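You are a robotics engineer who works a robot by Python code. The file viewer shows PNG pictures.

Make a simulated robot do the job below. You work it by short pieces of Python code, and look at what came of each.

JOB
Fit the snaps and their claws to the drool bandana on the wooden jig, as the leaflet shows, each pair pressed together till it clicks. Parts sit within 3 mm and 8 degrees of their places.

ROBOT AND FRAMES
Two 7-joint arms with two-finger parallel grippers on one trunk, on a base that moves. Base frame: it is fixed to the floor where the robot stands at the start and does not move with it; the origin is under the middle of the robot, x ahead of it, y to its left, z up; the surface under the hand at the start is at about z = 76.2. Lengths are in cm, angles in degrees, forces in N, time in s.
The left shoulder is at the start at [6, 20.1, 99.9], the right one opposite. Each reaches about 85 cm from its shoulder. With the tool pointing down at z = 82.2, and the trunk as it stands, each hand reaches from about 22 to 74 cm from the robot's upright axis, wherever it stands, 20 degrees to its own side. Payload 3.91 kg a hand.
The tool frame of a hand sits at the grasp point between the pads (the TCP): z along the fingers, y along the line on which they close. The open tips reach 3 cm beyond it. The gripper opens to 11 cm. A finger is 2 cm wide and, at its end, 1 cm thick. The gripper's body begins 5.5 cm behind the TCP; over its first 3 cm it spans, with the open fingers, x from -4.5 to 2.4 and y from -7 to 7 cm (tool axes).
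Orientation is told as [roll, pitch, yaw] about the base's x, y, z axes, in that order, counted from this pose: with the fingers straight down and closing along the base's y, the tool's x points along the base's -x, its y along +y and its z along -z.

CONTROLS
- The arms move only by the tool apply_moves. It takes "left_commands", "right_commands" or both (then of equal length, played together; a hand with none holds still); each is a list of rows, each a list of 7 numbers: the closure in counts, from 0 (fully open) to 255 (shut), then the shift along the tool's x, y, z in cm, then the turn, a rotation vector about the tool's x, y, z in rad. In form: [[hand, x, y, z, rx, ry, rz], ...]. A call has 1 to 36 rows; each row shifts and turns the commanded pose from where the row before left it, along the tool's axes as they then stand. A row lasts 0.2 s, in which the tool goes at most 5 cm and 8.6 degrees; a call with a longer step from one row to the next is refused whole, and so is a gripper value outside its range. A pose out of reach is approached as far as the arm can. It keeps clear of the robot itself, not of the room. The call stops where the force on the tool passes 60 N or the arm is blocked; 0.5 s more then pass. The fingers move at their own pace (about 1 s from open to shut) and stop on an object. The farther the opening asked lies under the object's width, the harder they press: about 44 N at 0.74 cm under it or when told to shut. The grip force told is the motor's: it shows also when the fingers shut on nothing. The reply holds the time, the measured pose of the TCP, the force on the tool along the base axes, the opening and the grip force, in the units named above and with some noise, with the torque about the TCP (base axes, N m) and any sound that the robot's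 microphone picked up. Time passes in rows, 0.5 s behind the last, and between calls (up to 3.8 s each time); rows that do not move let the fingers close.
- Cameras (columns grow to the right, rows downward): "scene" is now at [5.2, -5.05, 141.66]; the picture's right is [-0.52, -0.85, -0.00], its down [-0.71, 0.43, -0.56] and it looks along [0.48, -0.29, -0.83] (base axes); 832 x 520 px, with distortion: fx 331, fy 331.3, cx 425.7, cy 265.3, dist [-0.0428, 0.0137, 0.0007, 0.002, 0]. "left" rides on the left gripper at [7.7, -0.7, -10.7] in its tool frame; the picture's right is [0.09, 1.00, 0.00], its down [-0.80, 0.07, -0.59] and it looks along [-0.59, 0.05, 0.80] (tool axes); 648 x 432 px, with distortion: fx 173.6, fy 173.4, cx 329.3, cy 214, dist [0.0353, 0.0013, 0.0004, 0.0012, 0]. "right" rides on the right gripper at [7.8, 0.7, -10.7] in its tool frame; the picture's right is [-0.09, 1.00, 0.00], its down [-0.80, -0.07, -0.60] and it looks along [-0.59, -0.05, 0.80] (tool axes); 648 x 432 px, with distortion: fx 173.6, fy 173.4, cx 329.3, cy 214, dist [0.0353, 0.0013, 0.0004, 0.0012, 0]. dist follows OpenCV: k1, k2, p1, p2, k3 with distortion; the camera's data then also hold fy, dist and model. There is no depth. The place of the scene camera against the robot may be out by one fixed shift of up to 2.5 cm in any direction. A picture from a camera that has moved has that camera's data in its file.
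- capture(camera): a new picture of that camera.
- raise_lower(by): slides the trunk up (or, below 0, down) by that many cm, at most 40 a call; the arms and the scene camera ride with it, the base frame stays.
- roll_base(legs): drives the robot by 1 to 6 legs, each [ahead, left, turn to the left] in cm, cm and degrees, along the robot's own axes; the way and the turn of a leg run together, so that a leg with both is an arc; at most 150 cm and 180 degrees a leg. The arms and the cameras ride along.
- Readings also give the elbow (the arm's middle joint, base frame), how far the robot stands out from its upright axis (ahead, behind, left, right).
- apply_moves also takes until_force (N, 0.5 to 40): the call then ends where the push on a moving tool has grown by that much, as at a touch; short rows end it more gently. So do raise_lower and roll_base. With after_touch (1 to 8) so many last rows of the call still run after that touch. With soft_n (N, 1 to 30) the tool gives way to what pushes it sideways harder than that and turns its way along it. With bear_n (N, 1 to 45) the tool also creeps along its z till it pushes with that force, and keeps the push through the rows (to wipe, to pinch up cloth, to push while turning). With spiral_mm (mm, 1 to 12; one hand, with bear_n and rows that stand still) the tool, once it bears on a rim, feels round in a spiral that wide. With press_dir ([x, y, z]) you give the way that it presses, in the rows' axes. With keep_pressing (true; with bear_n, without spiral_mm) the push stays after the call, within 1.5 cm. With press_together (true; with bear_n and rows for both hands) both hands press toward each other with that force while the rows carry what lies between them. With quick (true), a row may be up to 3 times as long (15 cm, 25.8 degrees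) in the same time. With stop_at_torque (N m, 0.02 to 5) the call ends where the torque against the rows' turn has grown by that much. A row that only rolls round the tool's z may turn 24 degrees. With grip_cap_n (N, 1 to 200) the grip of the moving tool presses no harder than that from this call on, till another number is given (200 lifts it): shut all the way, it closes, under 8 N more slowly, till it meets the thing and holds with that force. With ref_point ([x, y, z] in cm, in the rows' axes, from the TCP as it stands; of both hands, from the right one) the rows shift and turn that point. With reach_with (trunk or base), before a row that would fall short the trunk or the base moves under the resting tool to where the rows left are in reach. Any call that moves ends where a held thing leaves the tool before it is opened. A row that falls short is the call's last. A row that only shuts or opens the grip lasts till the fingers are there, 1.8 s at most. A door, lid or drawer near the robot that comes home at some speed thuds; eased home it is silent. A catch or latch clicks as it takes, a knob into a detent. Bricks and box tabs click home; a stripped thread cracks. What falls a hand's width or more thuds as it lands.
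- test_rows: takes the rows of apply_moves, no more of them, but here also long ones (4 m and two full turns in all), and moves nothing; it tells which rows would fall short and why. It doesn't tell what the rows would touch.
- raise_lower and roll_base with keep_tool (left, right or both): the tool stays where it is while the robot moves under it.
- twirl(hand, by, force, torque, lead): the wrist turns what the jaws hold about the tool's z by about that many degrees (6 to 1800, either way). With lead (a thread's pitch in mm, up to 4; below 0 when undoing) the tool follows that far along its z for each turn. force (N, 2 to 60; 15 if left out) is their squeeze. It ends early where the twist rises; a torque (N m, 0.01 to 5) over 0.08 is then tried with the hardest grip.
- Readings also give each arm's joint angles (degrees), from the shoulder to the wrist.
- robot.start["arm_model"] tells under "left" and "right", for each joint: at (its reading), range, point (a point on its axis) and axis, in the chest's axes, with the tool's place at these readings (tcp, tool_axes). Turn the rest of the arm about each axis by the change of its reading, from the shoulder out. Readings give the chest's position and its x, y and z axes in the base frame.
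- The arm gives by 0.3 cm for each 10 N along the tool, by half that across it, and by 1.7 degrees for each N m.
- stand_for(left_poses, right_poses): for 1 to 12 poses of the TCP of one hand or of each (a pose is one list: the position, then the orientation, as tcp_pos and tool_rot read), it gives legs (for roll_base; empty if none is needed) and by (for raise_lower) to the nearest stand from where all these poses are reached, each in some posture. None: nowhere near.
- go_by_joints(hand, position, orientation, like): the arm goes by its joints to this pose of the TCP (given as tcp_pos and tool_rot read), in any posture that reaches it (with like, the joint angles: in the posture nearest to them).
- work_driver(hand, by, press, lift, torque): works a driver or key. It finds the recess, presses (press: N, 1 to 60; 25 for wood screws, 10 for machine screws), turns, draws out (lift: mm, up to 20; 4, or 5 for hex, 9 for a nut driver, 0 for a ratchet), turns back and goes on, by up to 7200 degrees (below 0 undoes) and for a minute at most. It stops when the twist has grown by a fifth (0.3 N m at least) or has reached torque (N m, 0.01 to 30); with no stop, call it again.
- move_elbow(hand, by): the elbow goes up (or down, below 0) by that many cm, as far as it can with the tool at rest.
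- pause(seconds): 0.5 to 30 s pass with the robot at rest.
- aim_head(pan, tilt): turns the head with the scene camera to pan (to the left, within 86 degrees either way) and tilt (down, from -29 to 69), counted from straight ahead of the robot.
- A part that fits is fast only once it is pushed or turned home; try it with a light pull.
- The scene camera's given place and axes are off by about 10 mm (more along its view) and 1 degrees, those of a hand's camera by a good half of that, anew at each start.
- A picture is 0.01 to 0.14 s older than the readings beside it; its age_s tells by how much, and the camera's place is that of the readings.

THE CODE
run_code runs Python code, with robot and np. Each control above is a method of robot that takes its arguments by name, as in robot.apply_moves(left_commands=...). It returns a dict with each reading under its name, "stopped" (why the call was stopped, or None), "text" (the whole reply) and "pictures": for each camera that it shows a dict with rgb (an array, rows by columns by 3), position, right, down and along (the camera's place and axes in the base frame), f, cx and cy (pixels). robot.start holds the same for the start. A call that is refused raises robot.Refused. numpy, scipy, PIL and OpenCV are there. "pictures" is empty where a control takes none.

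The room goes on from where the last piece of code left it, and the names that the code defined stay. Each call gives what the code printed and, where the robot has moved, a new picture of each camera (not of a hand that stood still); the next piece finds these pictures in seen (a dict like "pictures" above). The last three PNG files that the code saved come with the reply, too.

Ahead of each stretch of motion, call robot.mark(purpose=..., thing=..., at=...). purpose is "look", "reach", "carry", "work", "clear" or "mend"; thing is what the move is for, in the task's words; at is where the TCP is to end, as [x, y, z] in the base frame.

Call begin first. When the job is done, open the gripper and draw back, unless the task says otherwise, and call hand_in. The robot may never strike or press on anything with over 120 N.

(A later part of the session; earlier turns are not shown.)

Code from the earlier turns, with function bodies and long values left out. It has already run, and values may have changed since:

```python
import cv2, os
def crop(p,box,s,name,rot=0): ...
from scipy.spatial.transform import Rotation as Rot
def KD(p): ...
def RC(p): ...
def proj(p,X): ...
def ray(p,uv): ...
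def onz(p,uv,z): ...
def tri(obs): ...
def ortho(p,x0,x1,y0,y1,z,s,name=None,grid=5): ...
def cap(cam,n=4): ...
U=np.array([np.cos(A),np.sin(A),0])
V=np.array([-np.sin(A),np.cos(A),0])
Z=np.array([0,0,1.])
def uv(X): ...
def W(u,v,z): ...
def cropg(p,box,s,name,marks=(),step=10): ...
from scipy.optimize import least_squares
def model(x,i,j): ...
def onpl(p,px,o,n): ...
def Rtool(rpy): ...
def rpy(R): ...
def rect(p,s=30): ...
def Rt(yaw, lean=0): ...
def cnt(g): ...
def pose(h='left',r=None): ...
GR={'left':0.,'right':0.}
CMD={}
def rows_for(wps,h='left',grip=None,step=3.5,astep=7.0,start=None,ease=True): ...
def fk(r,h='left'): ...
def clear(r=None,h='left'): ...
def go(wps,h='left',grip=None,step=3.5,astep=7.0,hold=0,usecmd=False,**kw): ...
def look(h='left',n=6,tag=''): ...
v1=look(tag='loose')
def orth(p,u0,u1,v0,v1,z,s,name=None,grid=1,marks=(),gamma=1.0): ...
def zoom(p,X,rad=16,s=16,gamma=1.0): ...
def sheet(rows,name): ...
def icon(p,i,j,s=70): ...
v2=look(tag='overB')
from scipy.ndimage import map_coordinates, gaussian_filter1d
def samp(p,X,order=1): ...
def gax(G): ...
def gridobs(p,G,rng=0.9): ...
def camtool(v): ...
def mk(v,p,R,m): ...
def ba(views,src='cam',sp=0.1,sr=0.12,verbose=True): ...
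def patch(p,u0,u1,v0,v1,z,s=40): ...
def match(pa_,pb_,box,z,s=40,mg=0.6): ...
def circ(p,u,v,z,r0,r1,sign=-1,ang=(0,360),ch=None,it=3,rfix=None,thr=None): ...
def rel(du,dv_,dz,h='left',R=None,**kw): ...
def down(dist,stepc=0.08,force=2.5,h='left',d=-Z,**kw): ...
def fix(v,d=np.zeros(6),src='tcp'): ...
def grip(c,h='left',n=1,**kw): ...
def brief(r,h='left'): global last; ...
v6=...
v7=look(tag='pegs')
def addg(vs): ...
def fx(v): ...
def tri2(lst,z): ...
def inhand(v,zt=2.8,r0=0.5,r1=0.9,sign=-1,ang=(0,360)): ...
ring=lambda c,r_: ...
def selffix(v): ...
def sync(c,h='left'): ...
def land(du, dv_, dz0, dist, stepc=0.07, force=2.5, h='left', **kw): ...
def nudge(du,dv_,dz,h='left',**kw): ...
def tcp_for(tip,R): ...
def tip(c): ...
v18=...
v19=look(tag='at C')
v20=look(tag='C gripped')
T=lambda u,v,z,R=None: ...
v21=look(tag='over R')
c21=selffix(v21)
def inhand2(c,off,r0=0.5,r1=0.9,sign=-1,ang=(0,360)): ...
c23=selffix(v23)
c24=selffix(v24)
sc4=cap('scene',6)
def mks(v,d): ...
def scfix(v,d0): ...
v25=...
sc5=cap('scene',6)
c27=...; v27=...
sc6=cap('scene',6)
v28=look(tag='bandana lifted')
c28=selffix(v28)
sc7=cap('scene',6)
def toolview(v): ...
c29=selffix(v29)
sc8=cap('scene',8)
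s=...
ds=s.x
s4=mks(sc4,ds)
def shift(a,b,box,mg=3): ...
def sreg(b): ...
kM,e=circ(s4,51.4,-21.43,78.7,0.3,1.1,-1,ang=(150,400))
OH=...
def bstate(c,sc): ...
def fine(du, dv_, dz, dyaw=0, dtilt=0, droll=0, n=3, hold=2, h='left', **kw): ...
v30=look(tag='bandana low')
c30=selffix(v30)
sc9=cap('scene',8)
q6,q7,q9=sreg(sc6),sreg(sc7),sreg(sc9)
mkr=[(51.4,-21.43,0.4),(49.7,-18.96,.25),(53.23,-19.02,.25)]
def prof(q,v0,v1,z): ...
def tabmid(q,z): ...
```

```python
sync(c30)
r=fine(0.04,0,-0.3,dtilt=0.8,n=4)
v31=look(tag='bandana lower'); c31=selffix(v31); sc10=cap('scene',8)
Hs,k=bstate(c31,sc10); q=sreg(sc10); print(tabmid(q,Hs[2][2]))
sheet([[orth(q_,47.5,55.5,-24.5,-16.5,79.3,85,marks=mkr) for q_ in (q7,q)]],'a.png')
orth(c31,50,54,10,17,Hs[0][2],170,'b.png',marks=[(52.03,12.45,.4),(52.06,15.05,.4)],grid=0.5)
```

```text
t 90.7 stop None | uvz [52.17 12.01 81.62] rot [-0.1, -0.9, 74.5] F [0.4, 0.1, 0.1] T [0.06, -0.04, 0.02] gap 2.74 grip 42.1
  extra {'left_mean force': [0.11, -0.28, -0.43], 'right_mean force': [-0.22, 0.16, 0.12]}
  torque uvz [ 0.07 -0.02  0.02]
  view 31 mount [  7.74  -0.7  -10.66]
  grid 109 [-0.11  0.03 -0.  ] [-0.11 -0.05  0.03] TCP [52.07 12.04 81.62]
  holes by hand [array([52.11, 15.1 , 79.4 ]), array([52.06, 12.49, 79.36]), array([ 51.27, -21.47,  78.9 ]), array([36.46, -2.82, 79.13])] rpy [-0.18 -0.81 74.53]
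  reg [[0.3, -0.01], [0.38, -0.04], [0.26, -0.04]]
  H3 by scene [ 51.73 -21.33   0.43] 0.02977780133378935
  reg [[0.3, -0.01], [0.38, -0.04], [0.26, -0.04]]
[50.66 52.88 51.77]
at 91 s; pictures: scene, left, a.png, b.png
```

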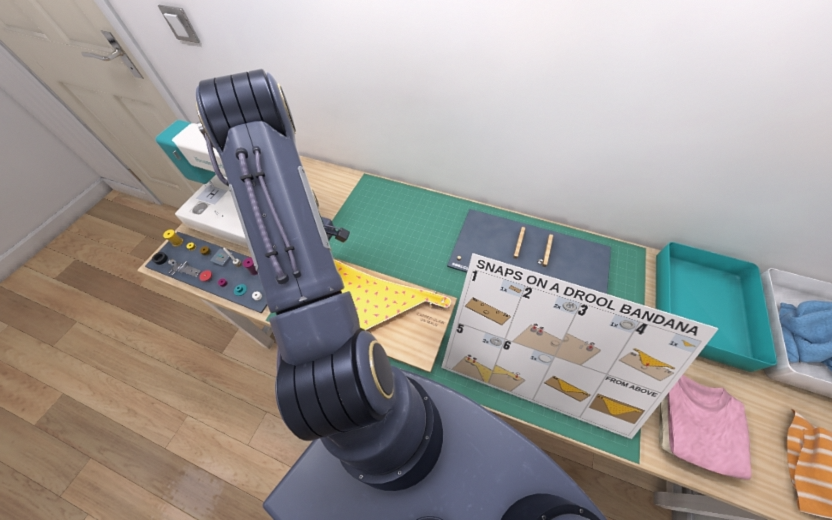

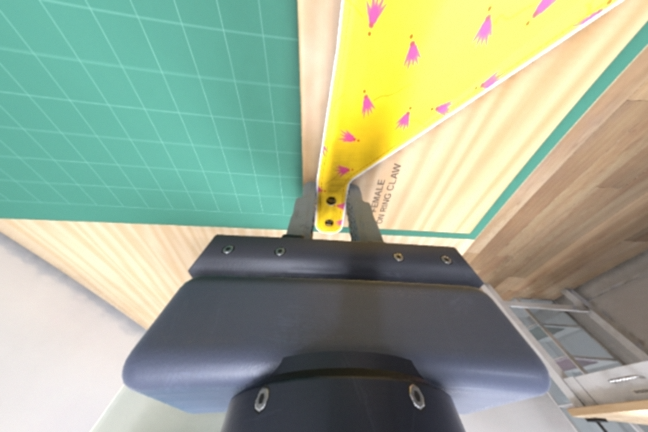

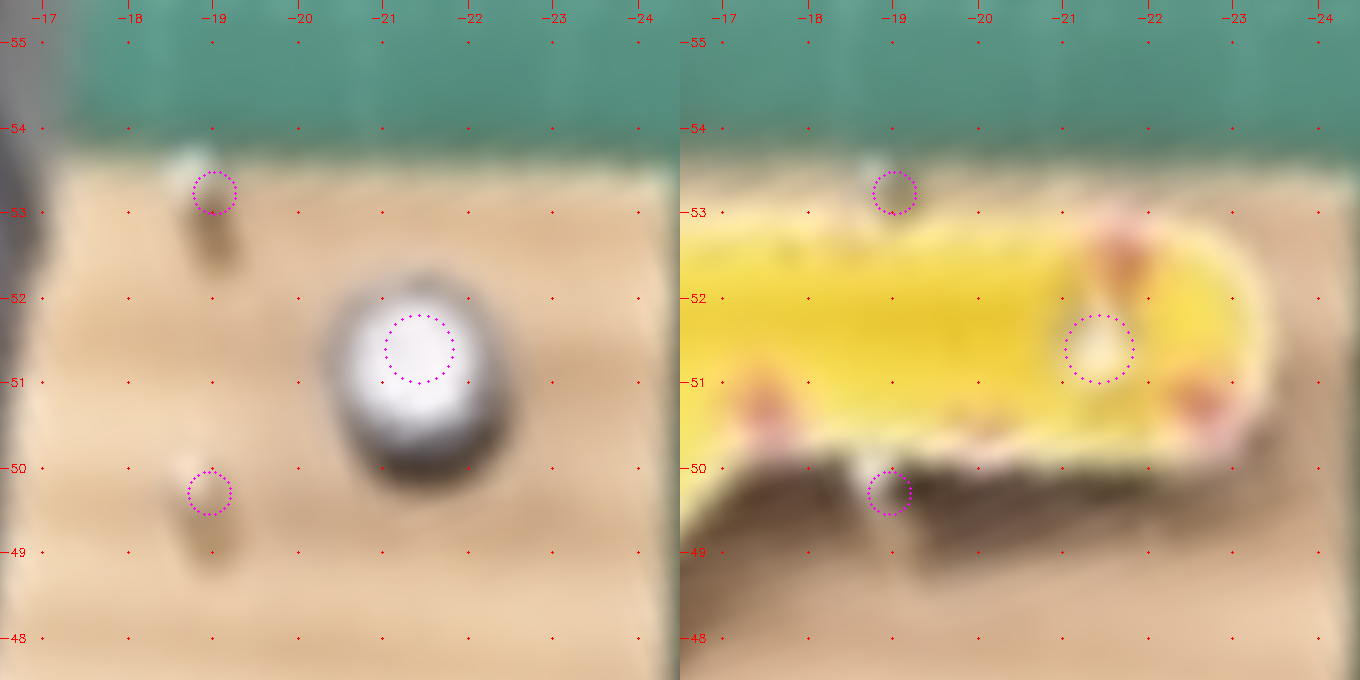

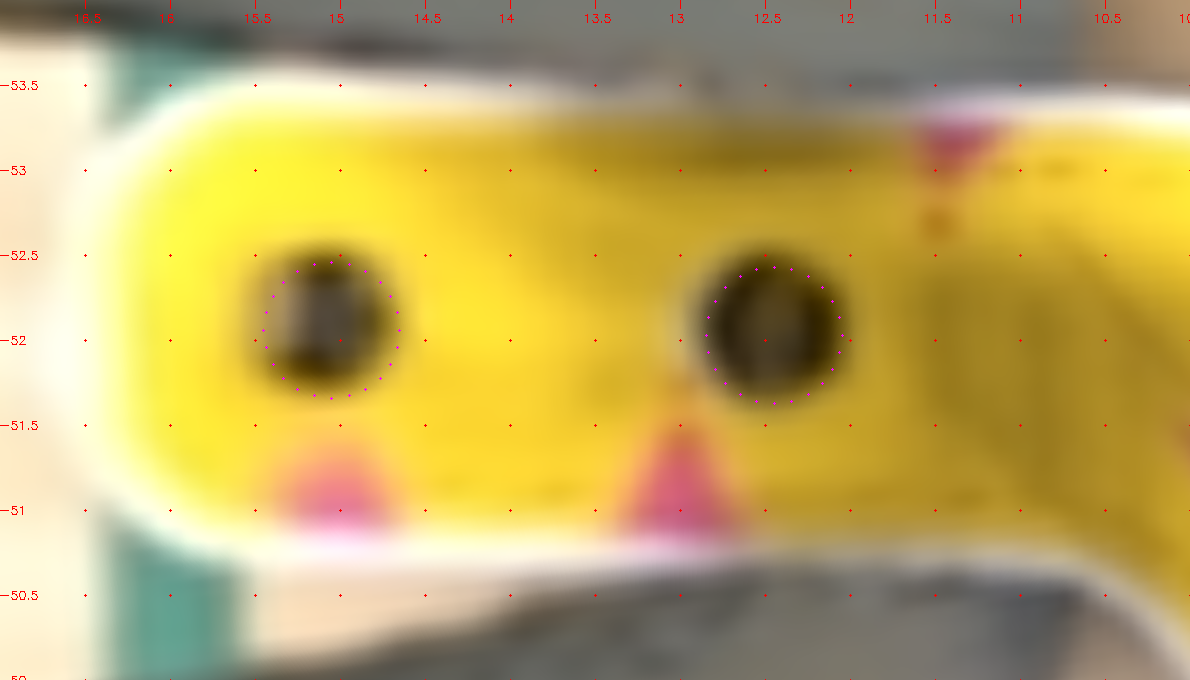

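```python
sync(c31); p,R=CMD['left']
rows=[[255,*map(float,R.T@W(-0.01,-0.007,-0.06)),*map(float,R.T@(np.radians(-0.05)*U))]]*4+[[255,*map(float,R.T@W(0,0,-0.06)),*map(float,R.T@(np.radians(-0.05)*U))]]*9
r=robot.apply_moves(left_commands=rows,until_force=2.5); brief(r); print(uv(r['left_torque']))
v32=look(tag='bandana down'); c32=selffix(v32); sc11=cap('scene',8)
Hs,k=bstate(c32,sc11); q=sreg(sc11); print(tabmid(q,Hs[2][2]))
sheet([[orth(q_,47.5,55.5,-24.5,-16.5,79.3,85,marks=mkr) for q_ in (q7,q)]],'a.png')
orth(c32,50,54,10,17,Hs[0][2],170,'b.png',marks=[(52.03,12.45,.4),(52.06,15.05,.4)],grid=0.5)
```

```text
t 93.5 stop None | uvz [51.98 12.01 81.04] rot [-0.1, 0.0, 74.6] F [0.1, -0.9, 0.4] T [-0.24, 0.1, 0.06] gap 2.74 grip 42.1
[-0.26  0.04  0.06]
  view 32 mount [  7.79  -0.77 -10.6 ]
  grid 107 [-0.02 -0.03 -0.08] [-0.09 -0.05 -0.01] TCP [51.96 11.98 80.96]
  holes by hand [array([52. , 15. , 78.7]), array([51.95, 12.39, 78.7 ]), array([ 51.2 , -21.57,  78.75]), array([36.37, -2.94, 78.72])] rpy [-0.17  0.07 74.59]
  reg [[0.28, -0.0], [0.36, -0.04], [0.24, -0.05]]
  H3 by scene [ 51.57 -21.43   0.42] 0.02562245867113702
  reg [[0.28, -0.0], [0.36, -0.04], [0.24, -0.05]]
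[50.56 52.78 51.67]
at 94 s; pictures: scene, left, a.png, b.png
```

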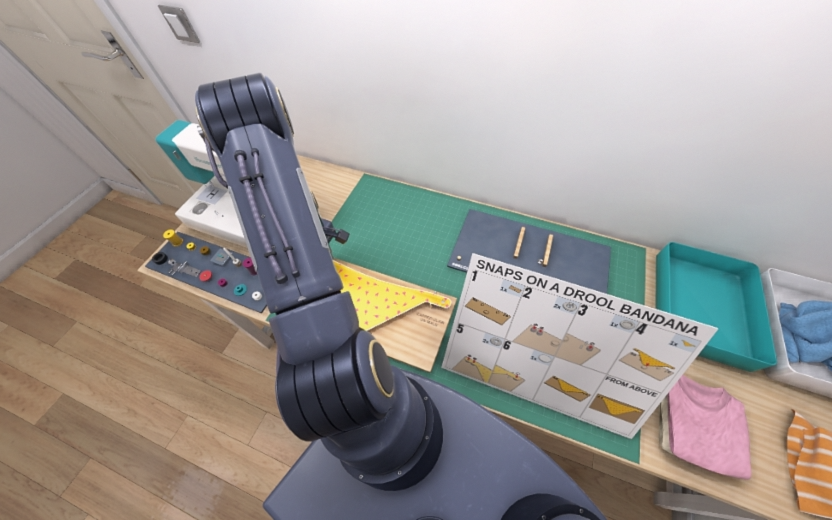

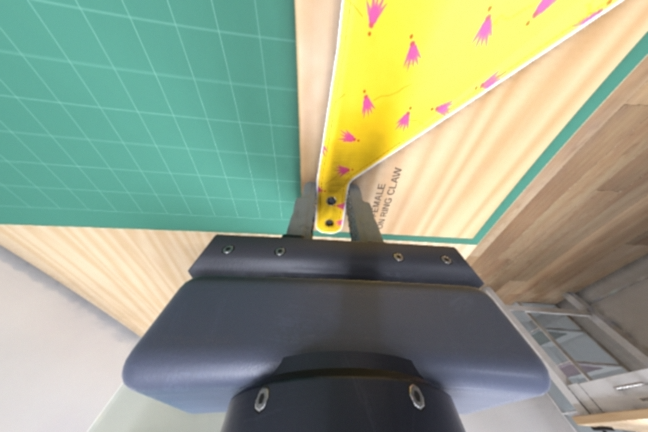

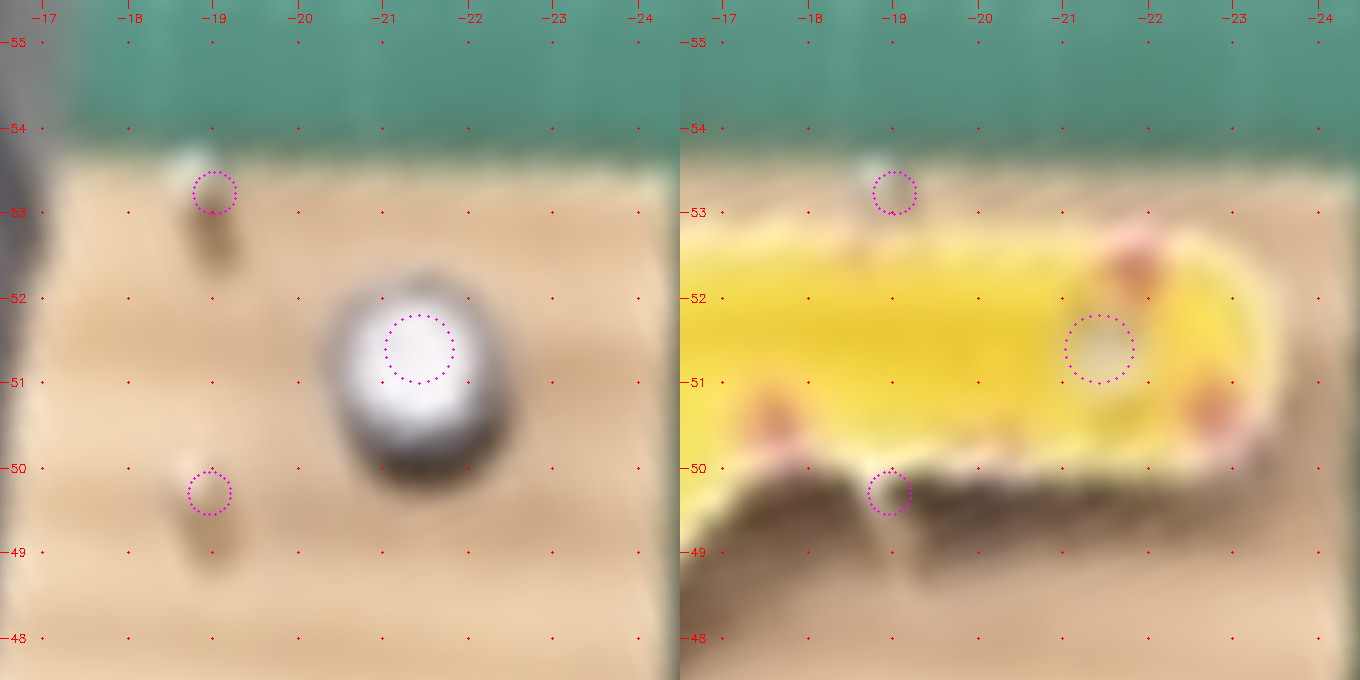

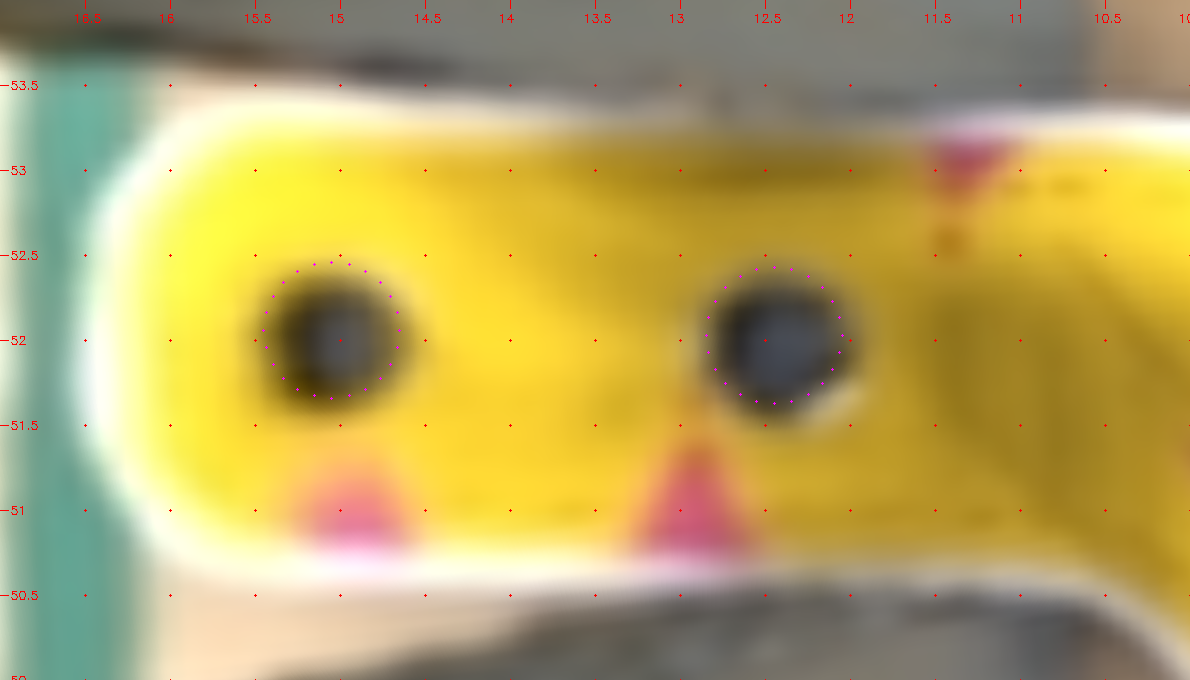

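```python
CMD['left']=(c32['P'].copy(),c32['Q'].copy())
r=fine(0.05,0.07,0,dtilt=-0.2,n=1,hold=0)
v33=look(tag='bandana centred'); c33=selffix(v33); sc12=cap('scene',8)
Hs,k=bstate(c33,sc12)
orth(c33,50,54,10,17,Hs[0][2],170,'b.png',marks=[(52.03,12.45,.4),(52.06,15.05,.4)],grid=0.5)
```

```text
t 94.2 stop None | uvz [52.17 12.27 81.03] rot [0.0, 0.1, 74.6] F [-0.9, 0.2, 1.6] T [0.0, 0.04, -0.06] gap 2.74 grip 42.6
  torque uvz [-0.01  0.04 -0.06]
  view 33 mount [  7.9   -0.78 -10.73]
  grid 104 [-0.12 -0.15 -0.08] [-0.04 -0.01 -0.02] TCP [52.05 12.11 80.95]
  holes by hand [array([52.09, 15.13, 78.68]), array([52.04, 12.52, 78.69]), array([ 51.28, -21.44,  78.78]), array([36.46, -2.8 , 78.76])] rpy [-0.02  0.13 74.58]
  reg [[0.3, -0.05], [0.32, -0.09], [0.23, -0.11]]
  H3 by scene [ 51.68 -21.27   0.5 ] 0.049969241066699095
at 94 s; pictures: scene, a.png, b.png
```

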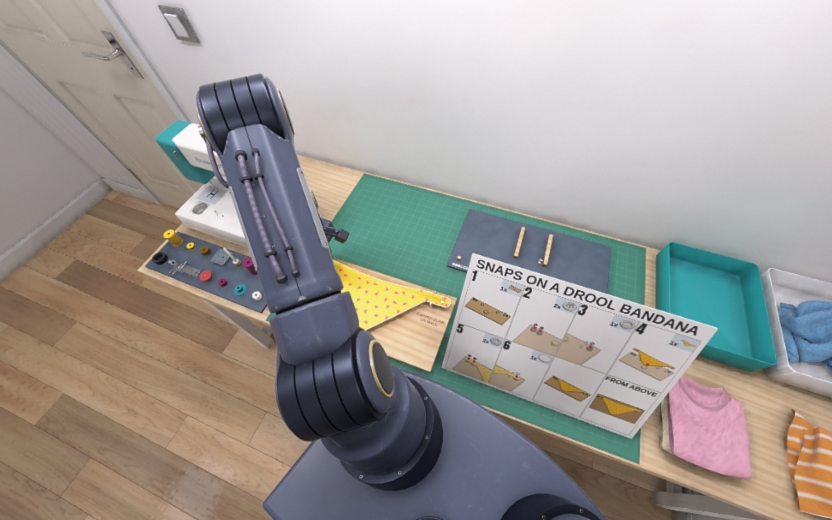

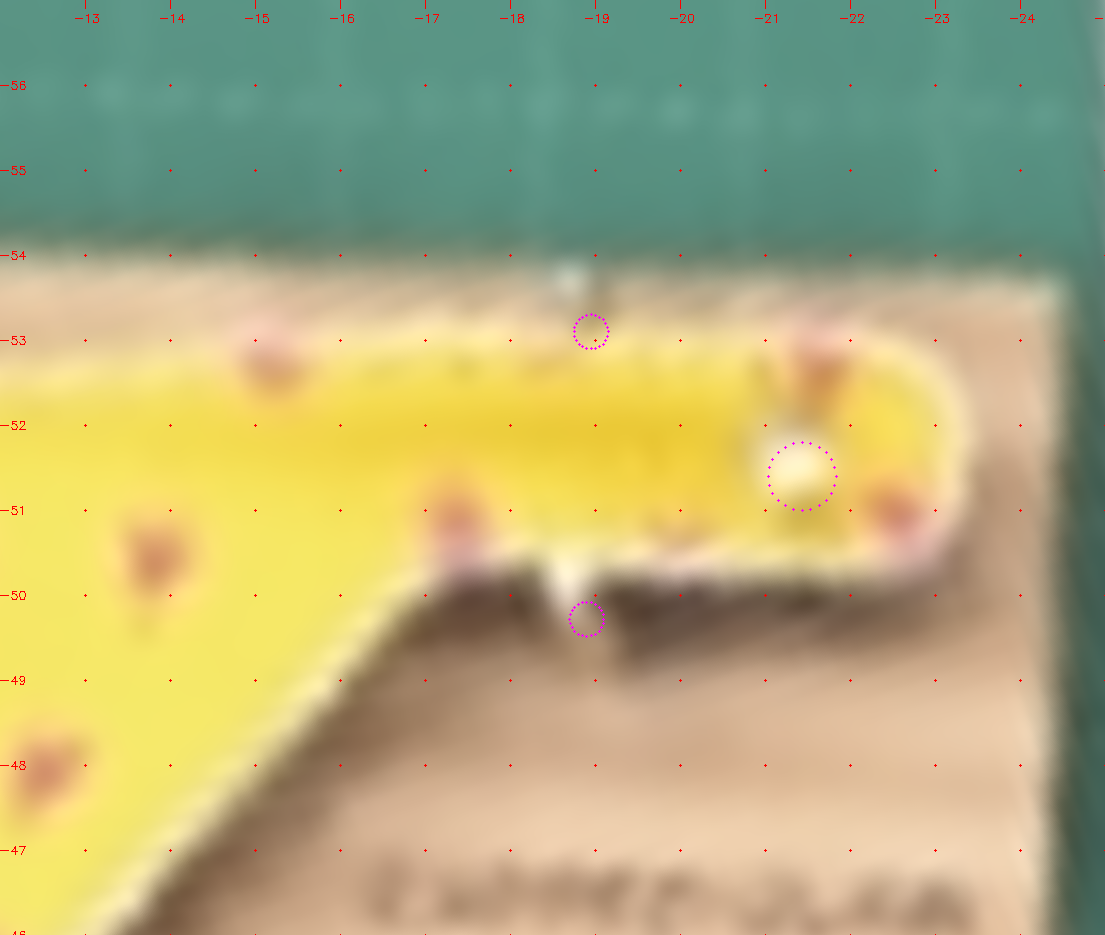

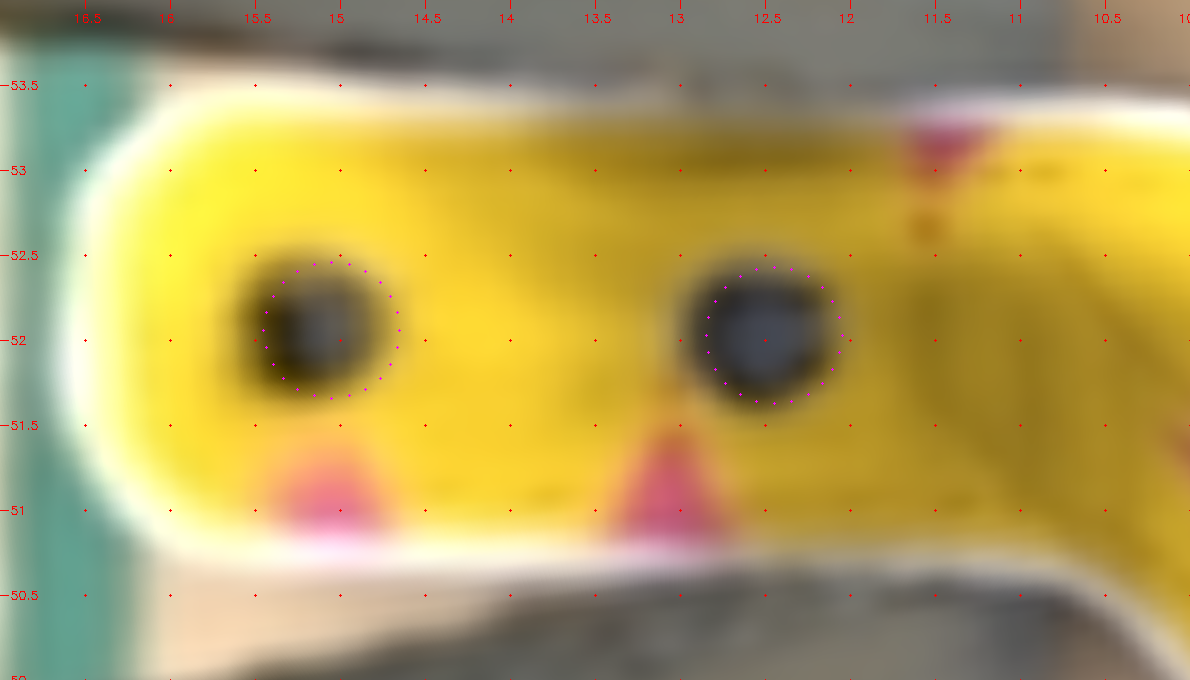

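```python
robot.mark(purpose='clear',thing='drool bandana',at=list(W(52.05,12.1,84.6)))
r=grip(cnt(4.0)); CMD['left']=(c33['P'].copy(),c33['Q'].copy())
r=rel(0,0,3.7,step=1.6)
v34=look(tag='bandana placed'); c34=selffix(v34); sc13=cap('scene',8)
print([circ(c34,52.05,v,78.72,0.15,0.8,1,ch=(1,1,0))[0] for v in (15.1,12.5)], tabmid(sreg(sc12),78.75),tabmid(sreg(sc13),78.75))
orth(c34,50,54,10,17,78.72,170,'b.png',marks=[(52.03,12.45,.4),(52.06,15.05,.4)],grid=0.5)
ob=[(fx(v),*circ(fx(v),65.9,-36,78.3,0.5,1.0)[0][:2]) for v in (v1,v7,v25)]; print([o[1:] for o in ob],tri2(ob,78.3))
ob=[(fx(v),*circ(fx(v),66,-31.5,78.0,0.25,0.8)[0][:2]) for v in (v7,v21,v25,v27)]; print('bare peg',tri2(ob,78.0))
sheet([[orth(fx(v),64,68,-38,-34,78.3,110) for v in (v7,v25,v28)]],'a.png')
q=sreg(sc13); print('loose female',uv(onz(q,(539.8,261),77.3)),'rail',uv(onz(q,(544.6,263.5),78.3)),uv(onz(q,(550.6,234),78.3)))
```

```text
t 95.0 stop None | uvz [52.11 12.1  80.84] rot [0.2, 0.2, 74.5] F [0.2, -0.5, 0.3] T [-0.02, 0.01, -0.02] gap 4.05 grip 0.1
  extra {'left_mean force': [-0.93, 0.11, 0.85], 'right_mean force': [-0.01, -0.28, 0.08]}
t 96.3 stop None | uvz [52.01 12.16 84.6 ] rot [0.2, 0.2, 74.5] F [0.0, 0.4, 1.0] T [0.02, 0.03, 0.03] gap 4.05 grip 0.0
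  rows 5 err uvz [-0.04  0.05 -0.05] ang [-0.01  0.23 -0.08]
  axis-to-leaflet {'upper': 32.8, 'fore': 36.9, 'hand': 38.7} shoulder [ 20.8  -16.99 112.82]
  view 34 mount [  7.8   -0.84 -10.59]
  grid 126 [ 0.01 -0.05 -0.07] [-0.03 -0.17  0.06] TCP [52.03 12.12 84.53]
  reg [[0.3, -0.05], [0.32, -0.09], [0.23, -0.11]]
  reg [[0.28, -0.02], [0.35, -0.04], [0.25, -0.06]]
[array([52.05, 15.13,  0.4 ]), array([52.01, 12.53,  0.43])] [50.66 52.84 51.75] [50.64 52.86 51.75]
[(np.float64(65.91604340776976), np.float64(-36.269254422799655)), (np.float64(65.89159714098393), np.float64(-35.89193472894944)), (np.float64(66.02769526415037), np.float64(-35.78913407637598))] (array([ 65.87, -35.91,  78.03]), [array([0.2, 0.6]), array([0.5, 0.6]), array([-0.5, -1.8])])
bare peg (array([ 65.96, -31.49,  77.85]), [array([ 0.1, -0. ]), array([ 0.1, -0. ]), array([ 0.1, -0. ]), array([ 0.1, -0. ])])
  reg [[0.28, -0.02], [0.35, -0.04], [0.25, -0.06]]
loose female [ 72.56 -42.74  77.3 ] rail [ 71.44 -43.94  78.3 ] [ 82.   -44.03  78.3 ]
at 96 s; pictures: scene, left, b.png, a.png
```

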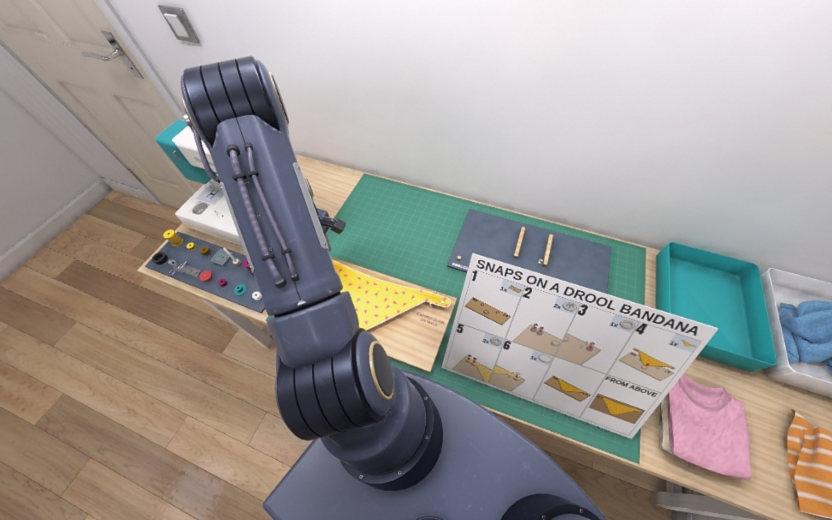

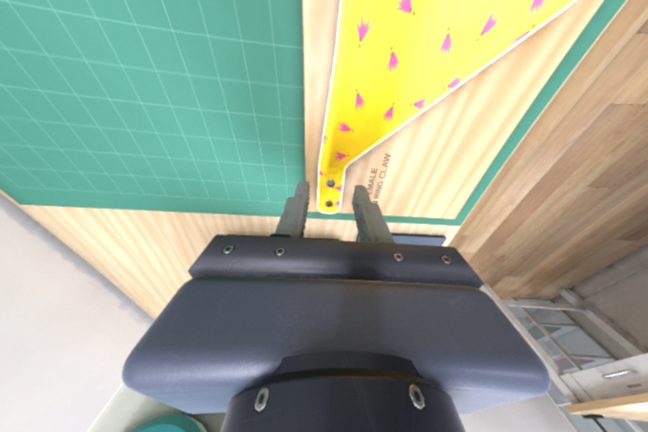

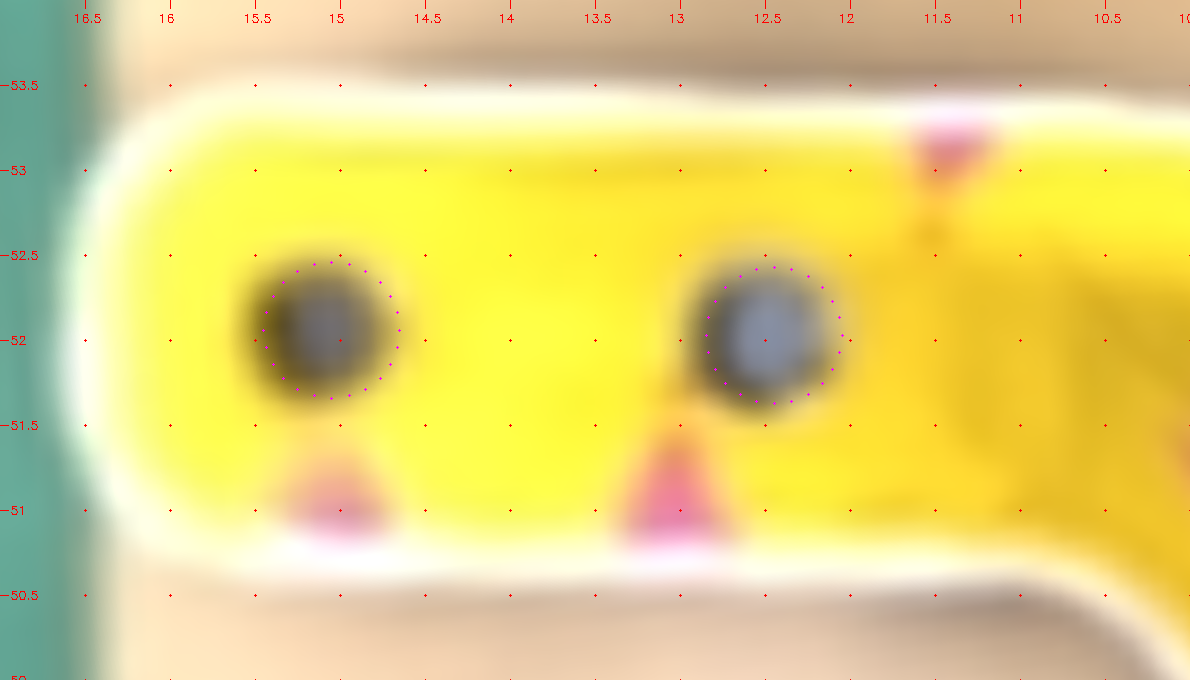

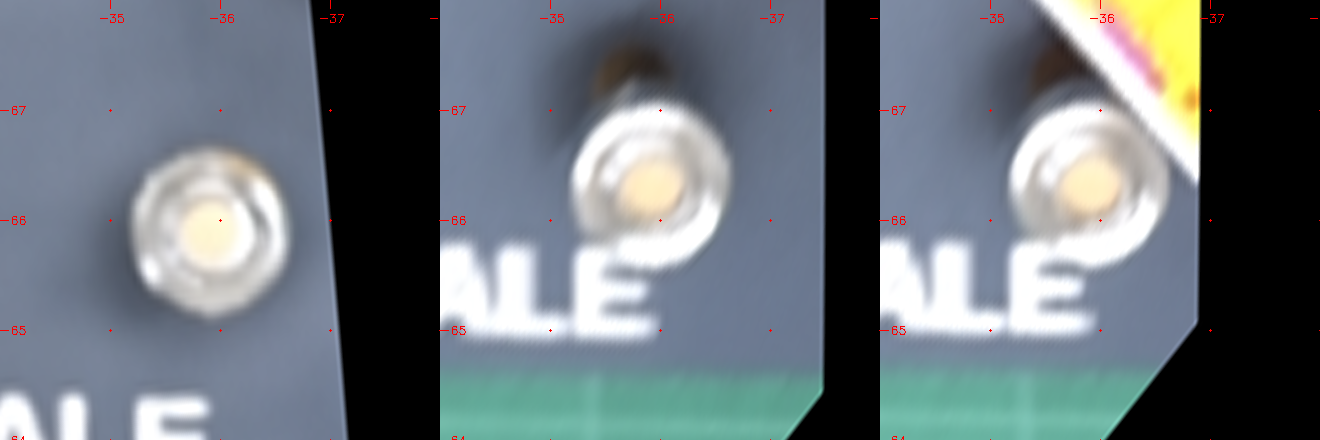

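```python
CMD['left']=(c34['P'].copy(),c34['Q'].copy()); RF=Rt(75.1)
robot.mark(purpose='reach',thing='first female snap',at=list(W(65.9,-35.95,80.7)))
r=go([(W(56,3,85.3),RF),(W(60.5,-12.5,85),None)],usecmd=True,grip=cnt(2.4))
v35=look(tag='pass R'); c35=selffix(v35)
orth(c35,48,55,-25,-16,78.75,130,'a.png',marks=[(51.42,-21.45,.4),(51.42,-21.45,1.0)],grid=0.5); sync(c35)
r=go([(W(65,-26,84.8),None),(W(65.9,-35.95,83.6),None)],usecmd=True)
v36=look(tag='over F1'); c36=selffix(v36)
kF,e=circ(c36,65.9,-35.95,77.98,0.5,1.0); print(kF,e)
orth(c36,63,75,-46,-33,77.3,100,'b.png')
sheet([[orth(c36,64,68,-38,-34,77.98,150,marks=[kF],grid=0.5),orth(c36,70.5,74.5,-45,-41,77.3,150,grid=0.5)]],'c.png')
```

```text
t 98.6 stop None | uvz [ 60.37 -12.67  85.07] rot [-0.3, -0.2, 75.1] F [-0.1, 0.3, 1.0] T [0.0, 0.01, 0.02] gap 2.41 grip 0.1
  rows 10 err uvz [-0.13 -0.17  0.07] ang [ 0.12 -0.34 -0.  ]
  axis-to-leaflet {'upper': 28.8, 'fore': 16.3, 'hand': 16.2} shoulder [ 20.77 -17.14 112.88]
  view 35 mount [  7.75  -0.84 -10.59]
  grid 186 [ 0.14  0.04 -0.02] [-0.09 -0.02  0.04] TCP [ 60.51 -12.63  85.05]
t 101.6 stop None | uvz [ 65.83 -35.96  83.7 ] rot [-0.3, -0.1, 75.1] F [0.8, 0.2, -0.3] T [0.01, 0.04, 0.01] gap 2.41 grip 0.2
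  rows 9 err uvz [-0.07 -0.01  0.1 ] ang [ 0.02 -0.32 -0.  ]
  axis-to-leaflet {'upper': 24.7, 'fore': 12.1, 'hand': 14.2} shoulder [ 20.92 -17.1  112.86]
  view 36 mount [  7.57  -0.82 -10.57]
  grid 44 [ 0.01  0.12 -0.03] [-0.   -0.02  0.01] TCP [ 65.84 -35.84  83.67]
[ 65.95 -36.03   0.75] 0.009931889124063547
at 102 s; pictures: scene, left, a.png, b.png, c.png
```

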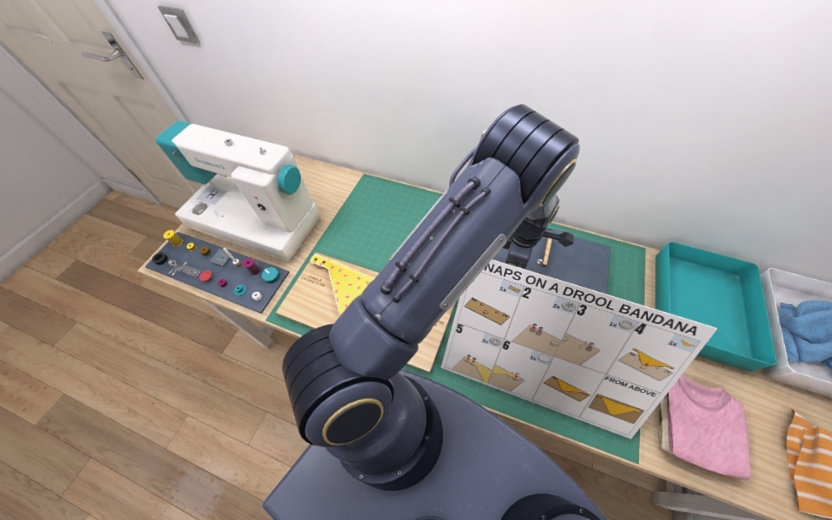

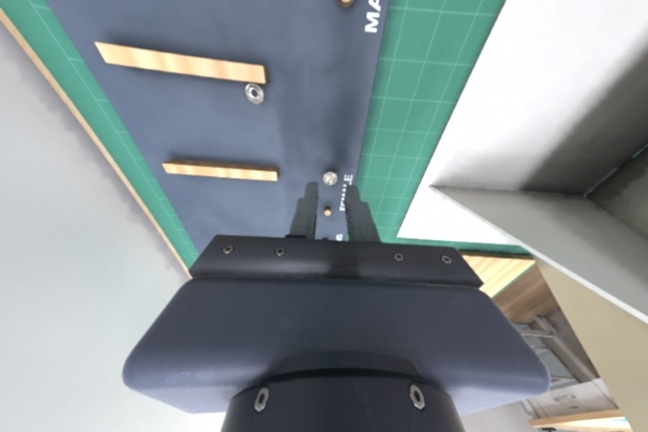

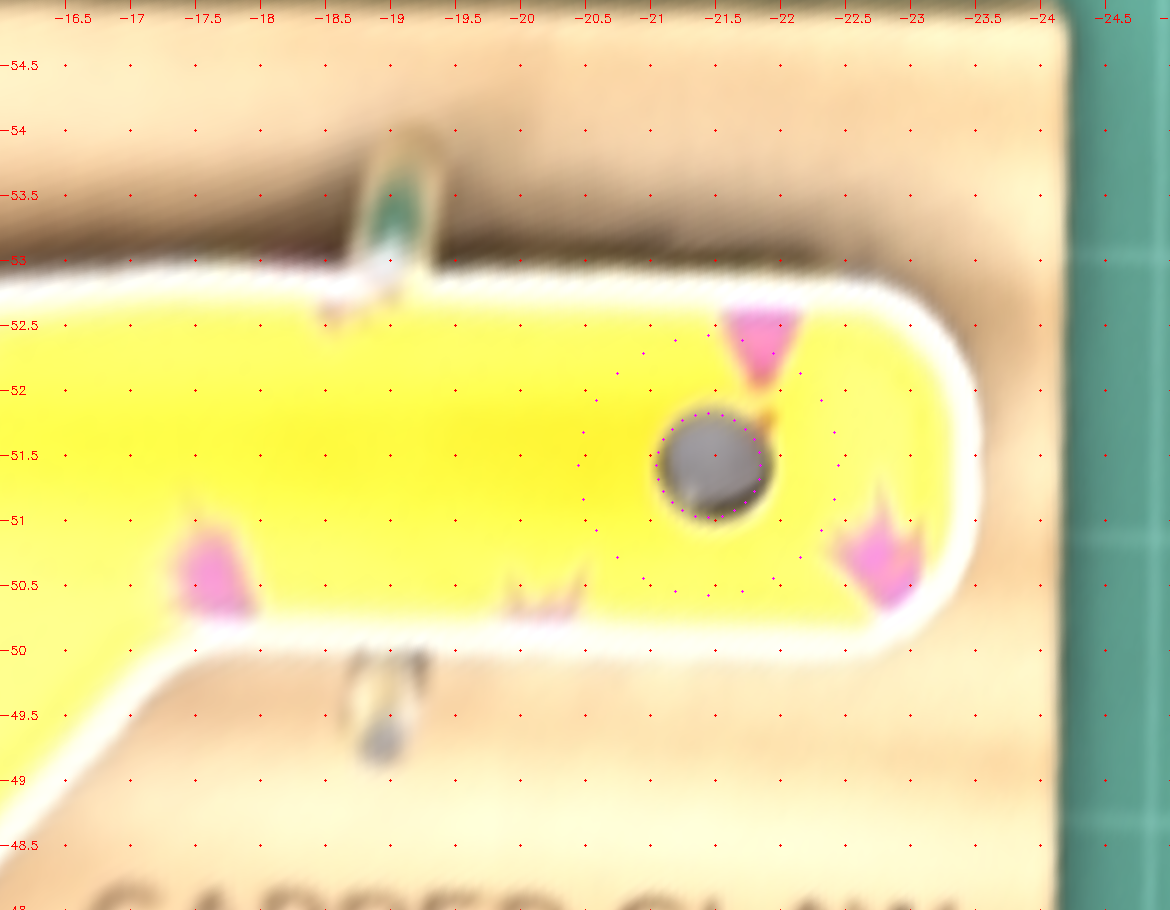

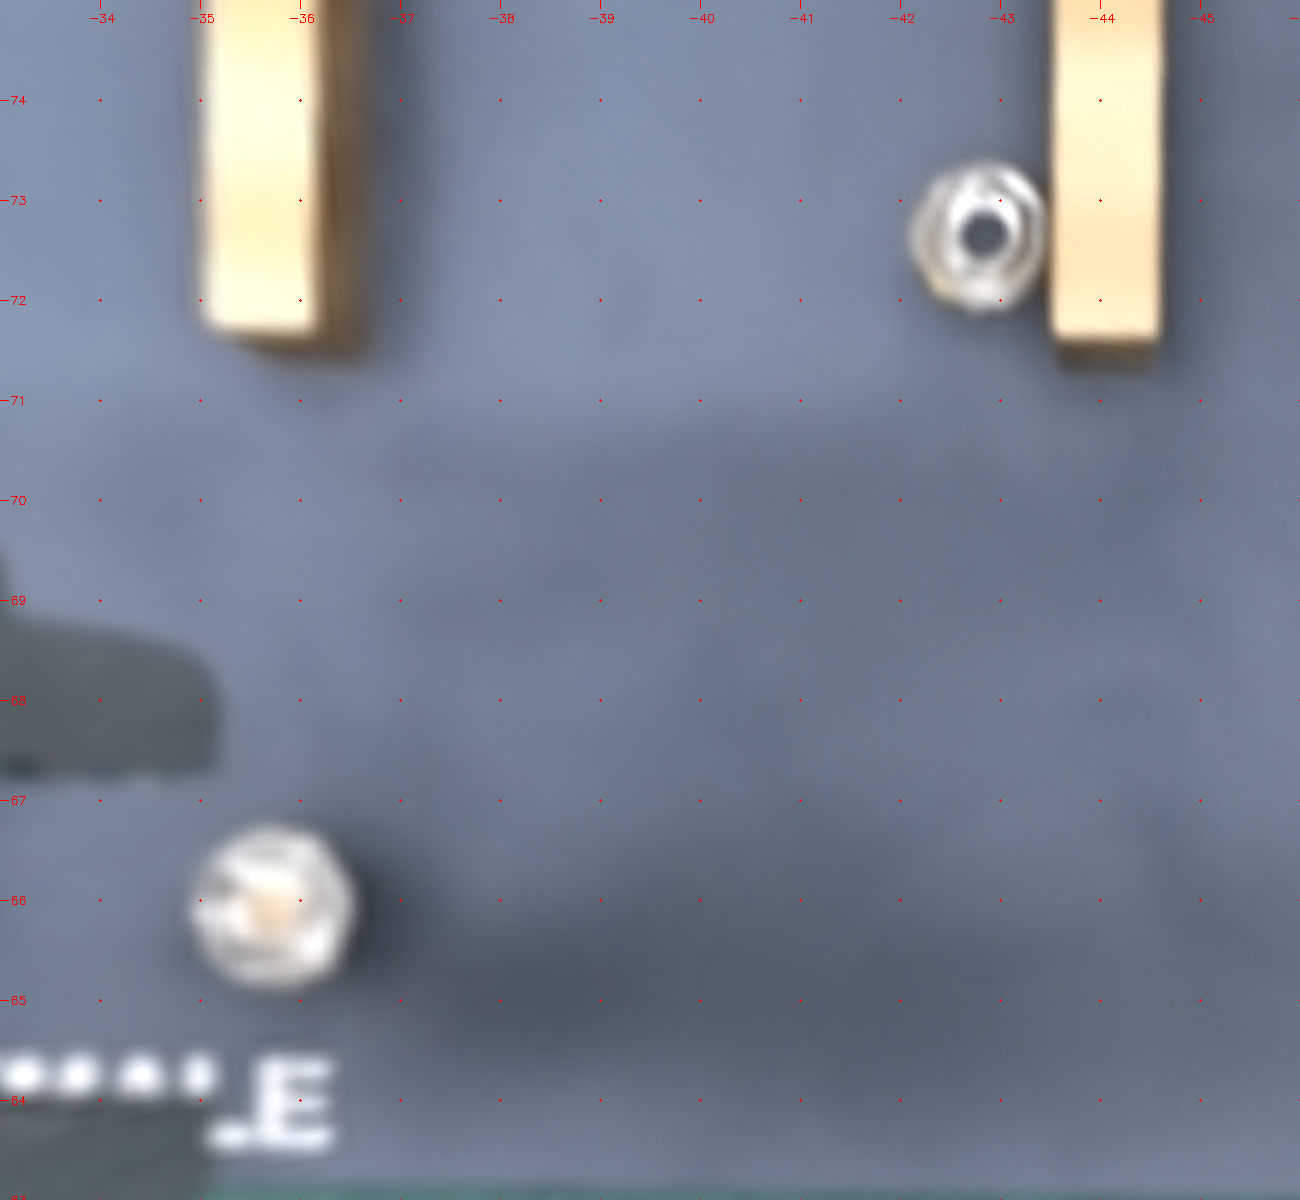

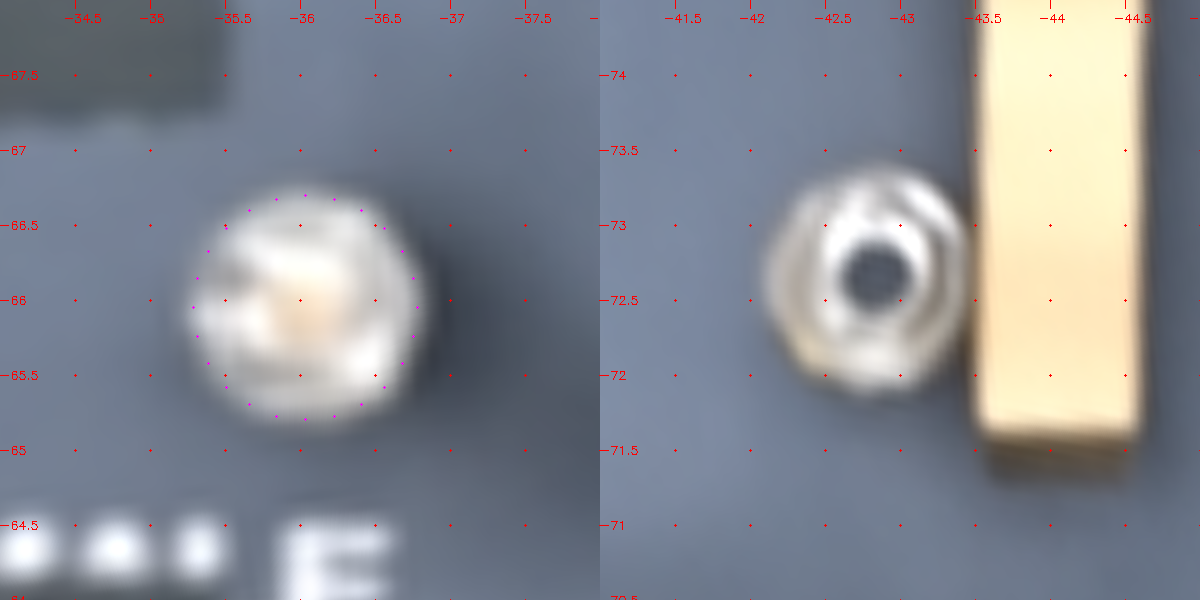

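```python
print('ring peg',tri2([(fx(v),*circ(fx(v),66,-26,77.8,0.3,0.9)[0][:2]) for v in (v7,v21,v25,v27)],77.8))
sync(c36); RF=Rtool([0.25,0.05,75.1])
r=go([(W(65.93,-36.0,82.0),RF),(W(65.95,-36.02,80.76),None)],usecmd=True,step=0.9,until_force=3)
v37=look(tag='at F1'); c37=selffix(v37); k,e=circ(c37,65.95,-36,77.98,0.5,1.0); print(uv(tip(c37)),k,e,rpy(c37['Q']))
sheet([[zoom(v37,(331,192),30,11)]],'a.png')
```

```text
ring peg (array([ 66.03, -26.  ,  77.86]), [array([-0.,  0.]), array([ 0.1, -0.1]), array([ 0.1, -0.1]), array([ 0.1, -0. ])])
t 103.4 stop None | uvz [ 66.17 -36.22  80.76] rot [0.2, 0.0, 75.1] F [-0.6, -0.4, -0.3] T [0.03, 0.02, 0.0] gap 2.41 grip 0.1
  rows 6 err uvz [ 0.22 -0.2  -0.  ] ang [ 0.04 -0.06  0.  ]
  axis-to-leaflet {'upper': 22.8, 'fore': 11.1, 'hand': 14.8} shoulder [ 20.92 -17.1  112.87]
  view 37 mount [  7.51  -0.63 -10.64]
  grid 33 [-0.07  0.15  0.02] [ 0.01 -0.01  0.02] TCP [ 66.09 -36.07  80.78]
[ 66.08 -36.07  77.78] [ 65.97 -36.09   0.7 ] 0.025734118728842195 [ 0.19 -0.01 75.12]
at 103 s; pictures: scene, left, a.png
```

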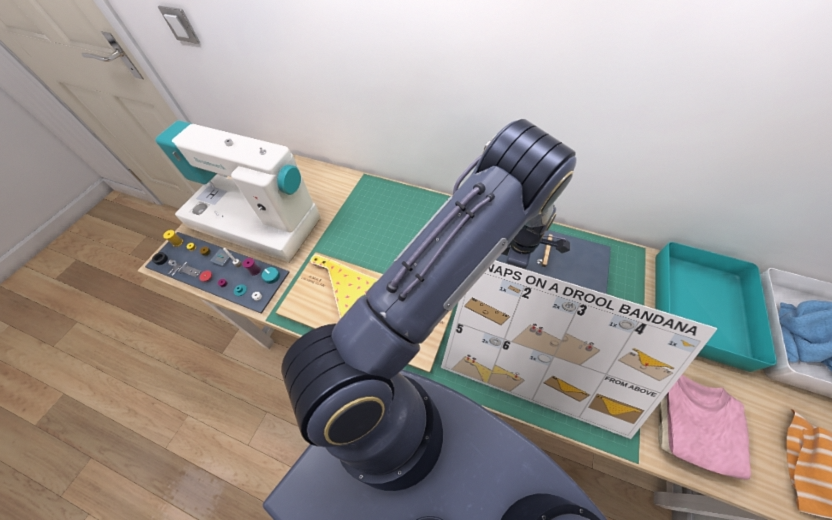

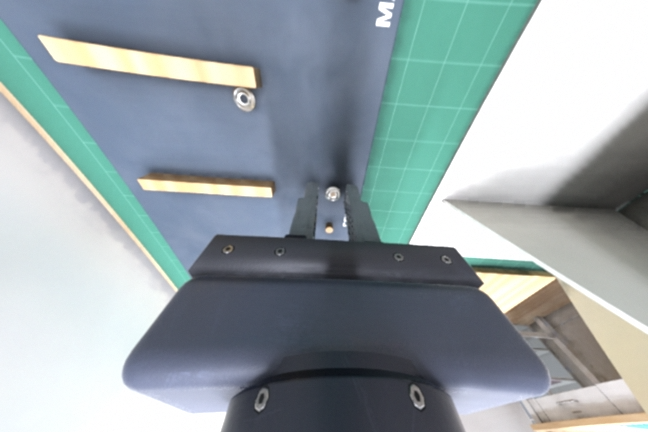

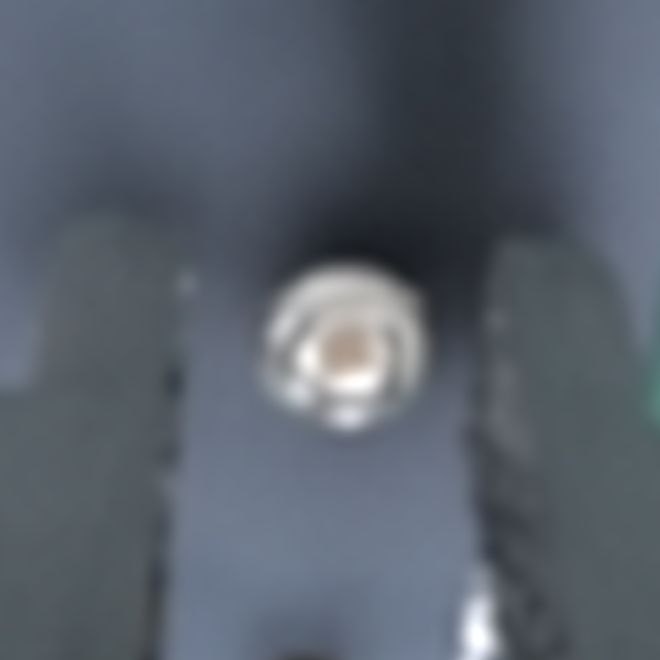

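```python
sync(c37); R=CMD['left'][1]
rows=[[GR['left'],*map(float,R.T@W(-0.09,0,0)),0,0,0],[255,0,0,0,0,0,0],[255,0,0,0,0,0,0]]
r=robot.apply_moves(left_commands=rows,grip_cap_n=14); GR['left']=255; brief(r)
v38=look(tag='F1 gripped'); c38=selffix(v38); k,e=circ(c38,65.95,-36,77.98,0.5,1.0); print(uv(tip(c38)),k,e)
offF=c38['Q'].T@(W(k[0],k[1],77.98)-c38['P']); print(offF); sync(c38)
robot.mark(purpose='carry',thing='first female snap',at=list(W(52.06,15.08,81.8)))
if 1.2<r['left_finger_gap']<1.6:
    r=rel(0,0.3,2.6,step=1.5)
    v39=look(tag='F1 lifted'); c39=selffix(v39); print(inhand2(c39,offF),inhand2(c39,offF,0.05,0.45,1))
    sheet([[zoom(c,(331,192),24,13) for c in (v38,v39)]],'a.png')
```

```text
t 105.1 stop None | uvz [ 65.91 -35.93  80.74] rot [0.3, 0.0, 75.1] F [-0.3, -0.1, -0.7] T [0.05, 0.0, 0.0] gap 1.42 grip 12.1
  extra {'left_mean force': [-0.11, -0.05, -0.16], 'right_mean force': [-0.06, 0.08, -0.14]}
  view 38 mount [  7.84  -0.71 -10.64]
  grid 43 [ 0.03 -0.1   0.03] [-0.01 -0.04  0.01] TCP [ 65.94 -36.03  80.77]
[ 65.93 -36.03  77.77] [ 65.9  -36.01   0.67] 0.019363042229955267
[-0.02  0.02  2.79]
t 106.3 stop None | uvz [ 66.01 -35.79  83.34] rot [0.3, 0.0, 75.0] F [0.3, 0.2, 0.8] T [-0.03, 0.01, 0.03] gap 1.42 grip 12.0
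  rows 4 err uvz [ 0.07 -0.06 -0.03] ang [ 0.06  0.04 -0.1 ]
  axis-to-leaflet {'upper': 24.2, 'fore': 12.1, 'hand': 14.6} shoulder [ 20.92 -17.1  112.87]
  view 39 mount [  7.72  -0.82 -10.72]
  grid 47 [-0.02  0.08 -0.01] [-0.02 -0.04  0.07] TCP [ 65.99 -35.71  83.33]
[-0.06  0.02  2.79  0.67  0.02] [-0.03  0.02  2.79  0.21  0.01]
at 106 s; pictures: scene, left, a.png
```

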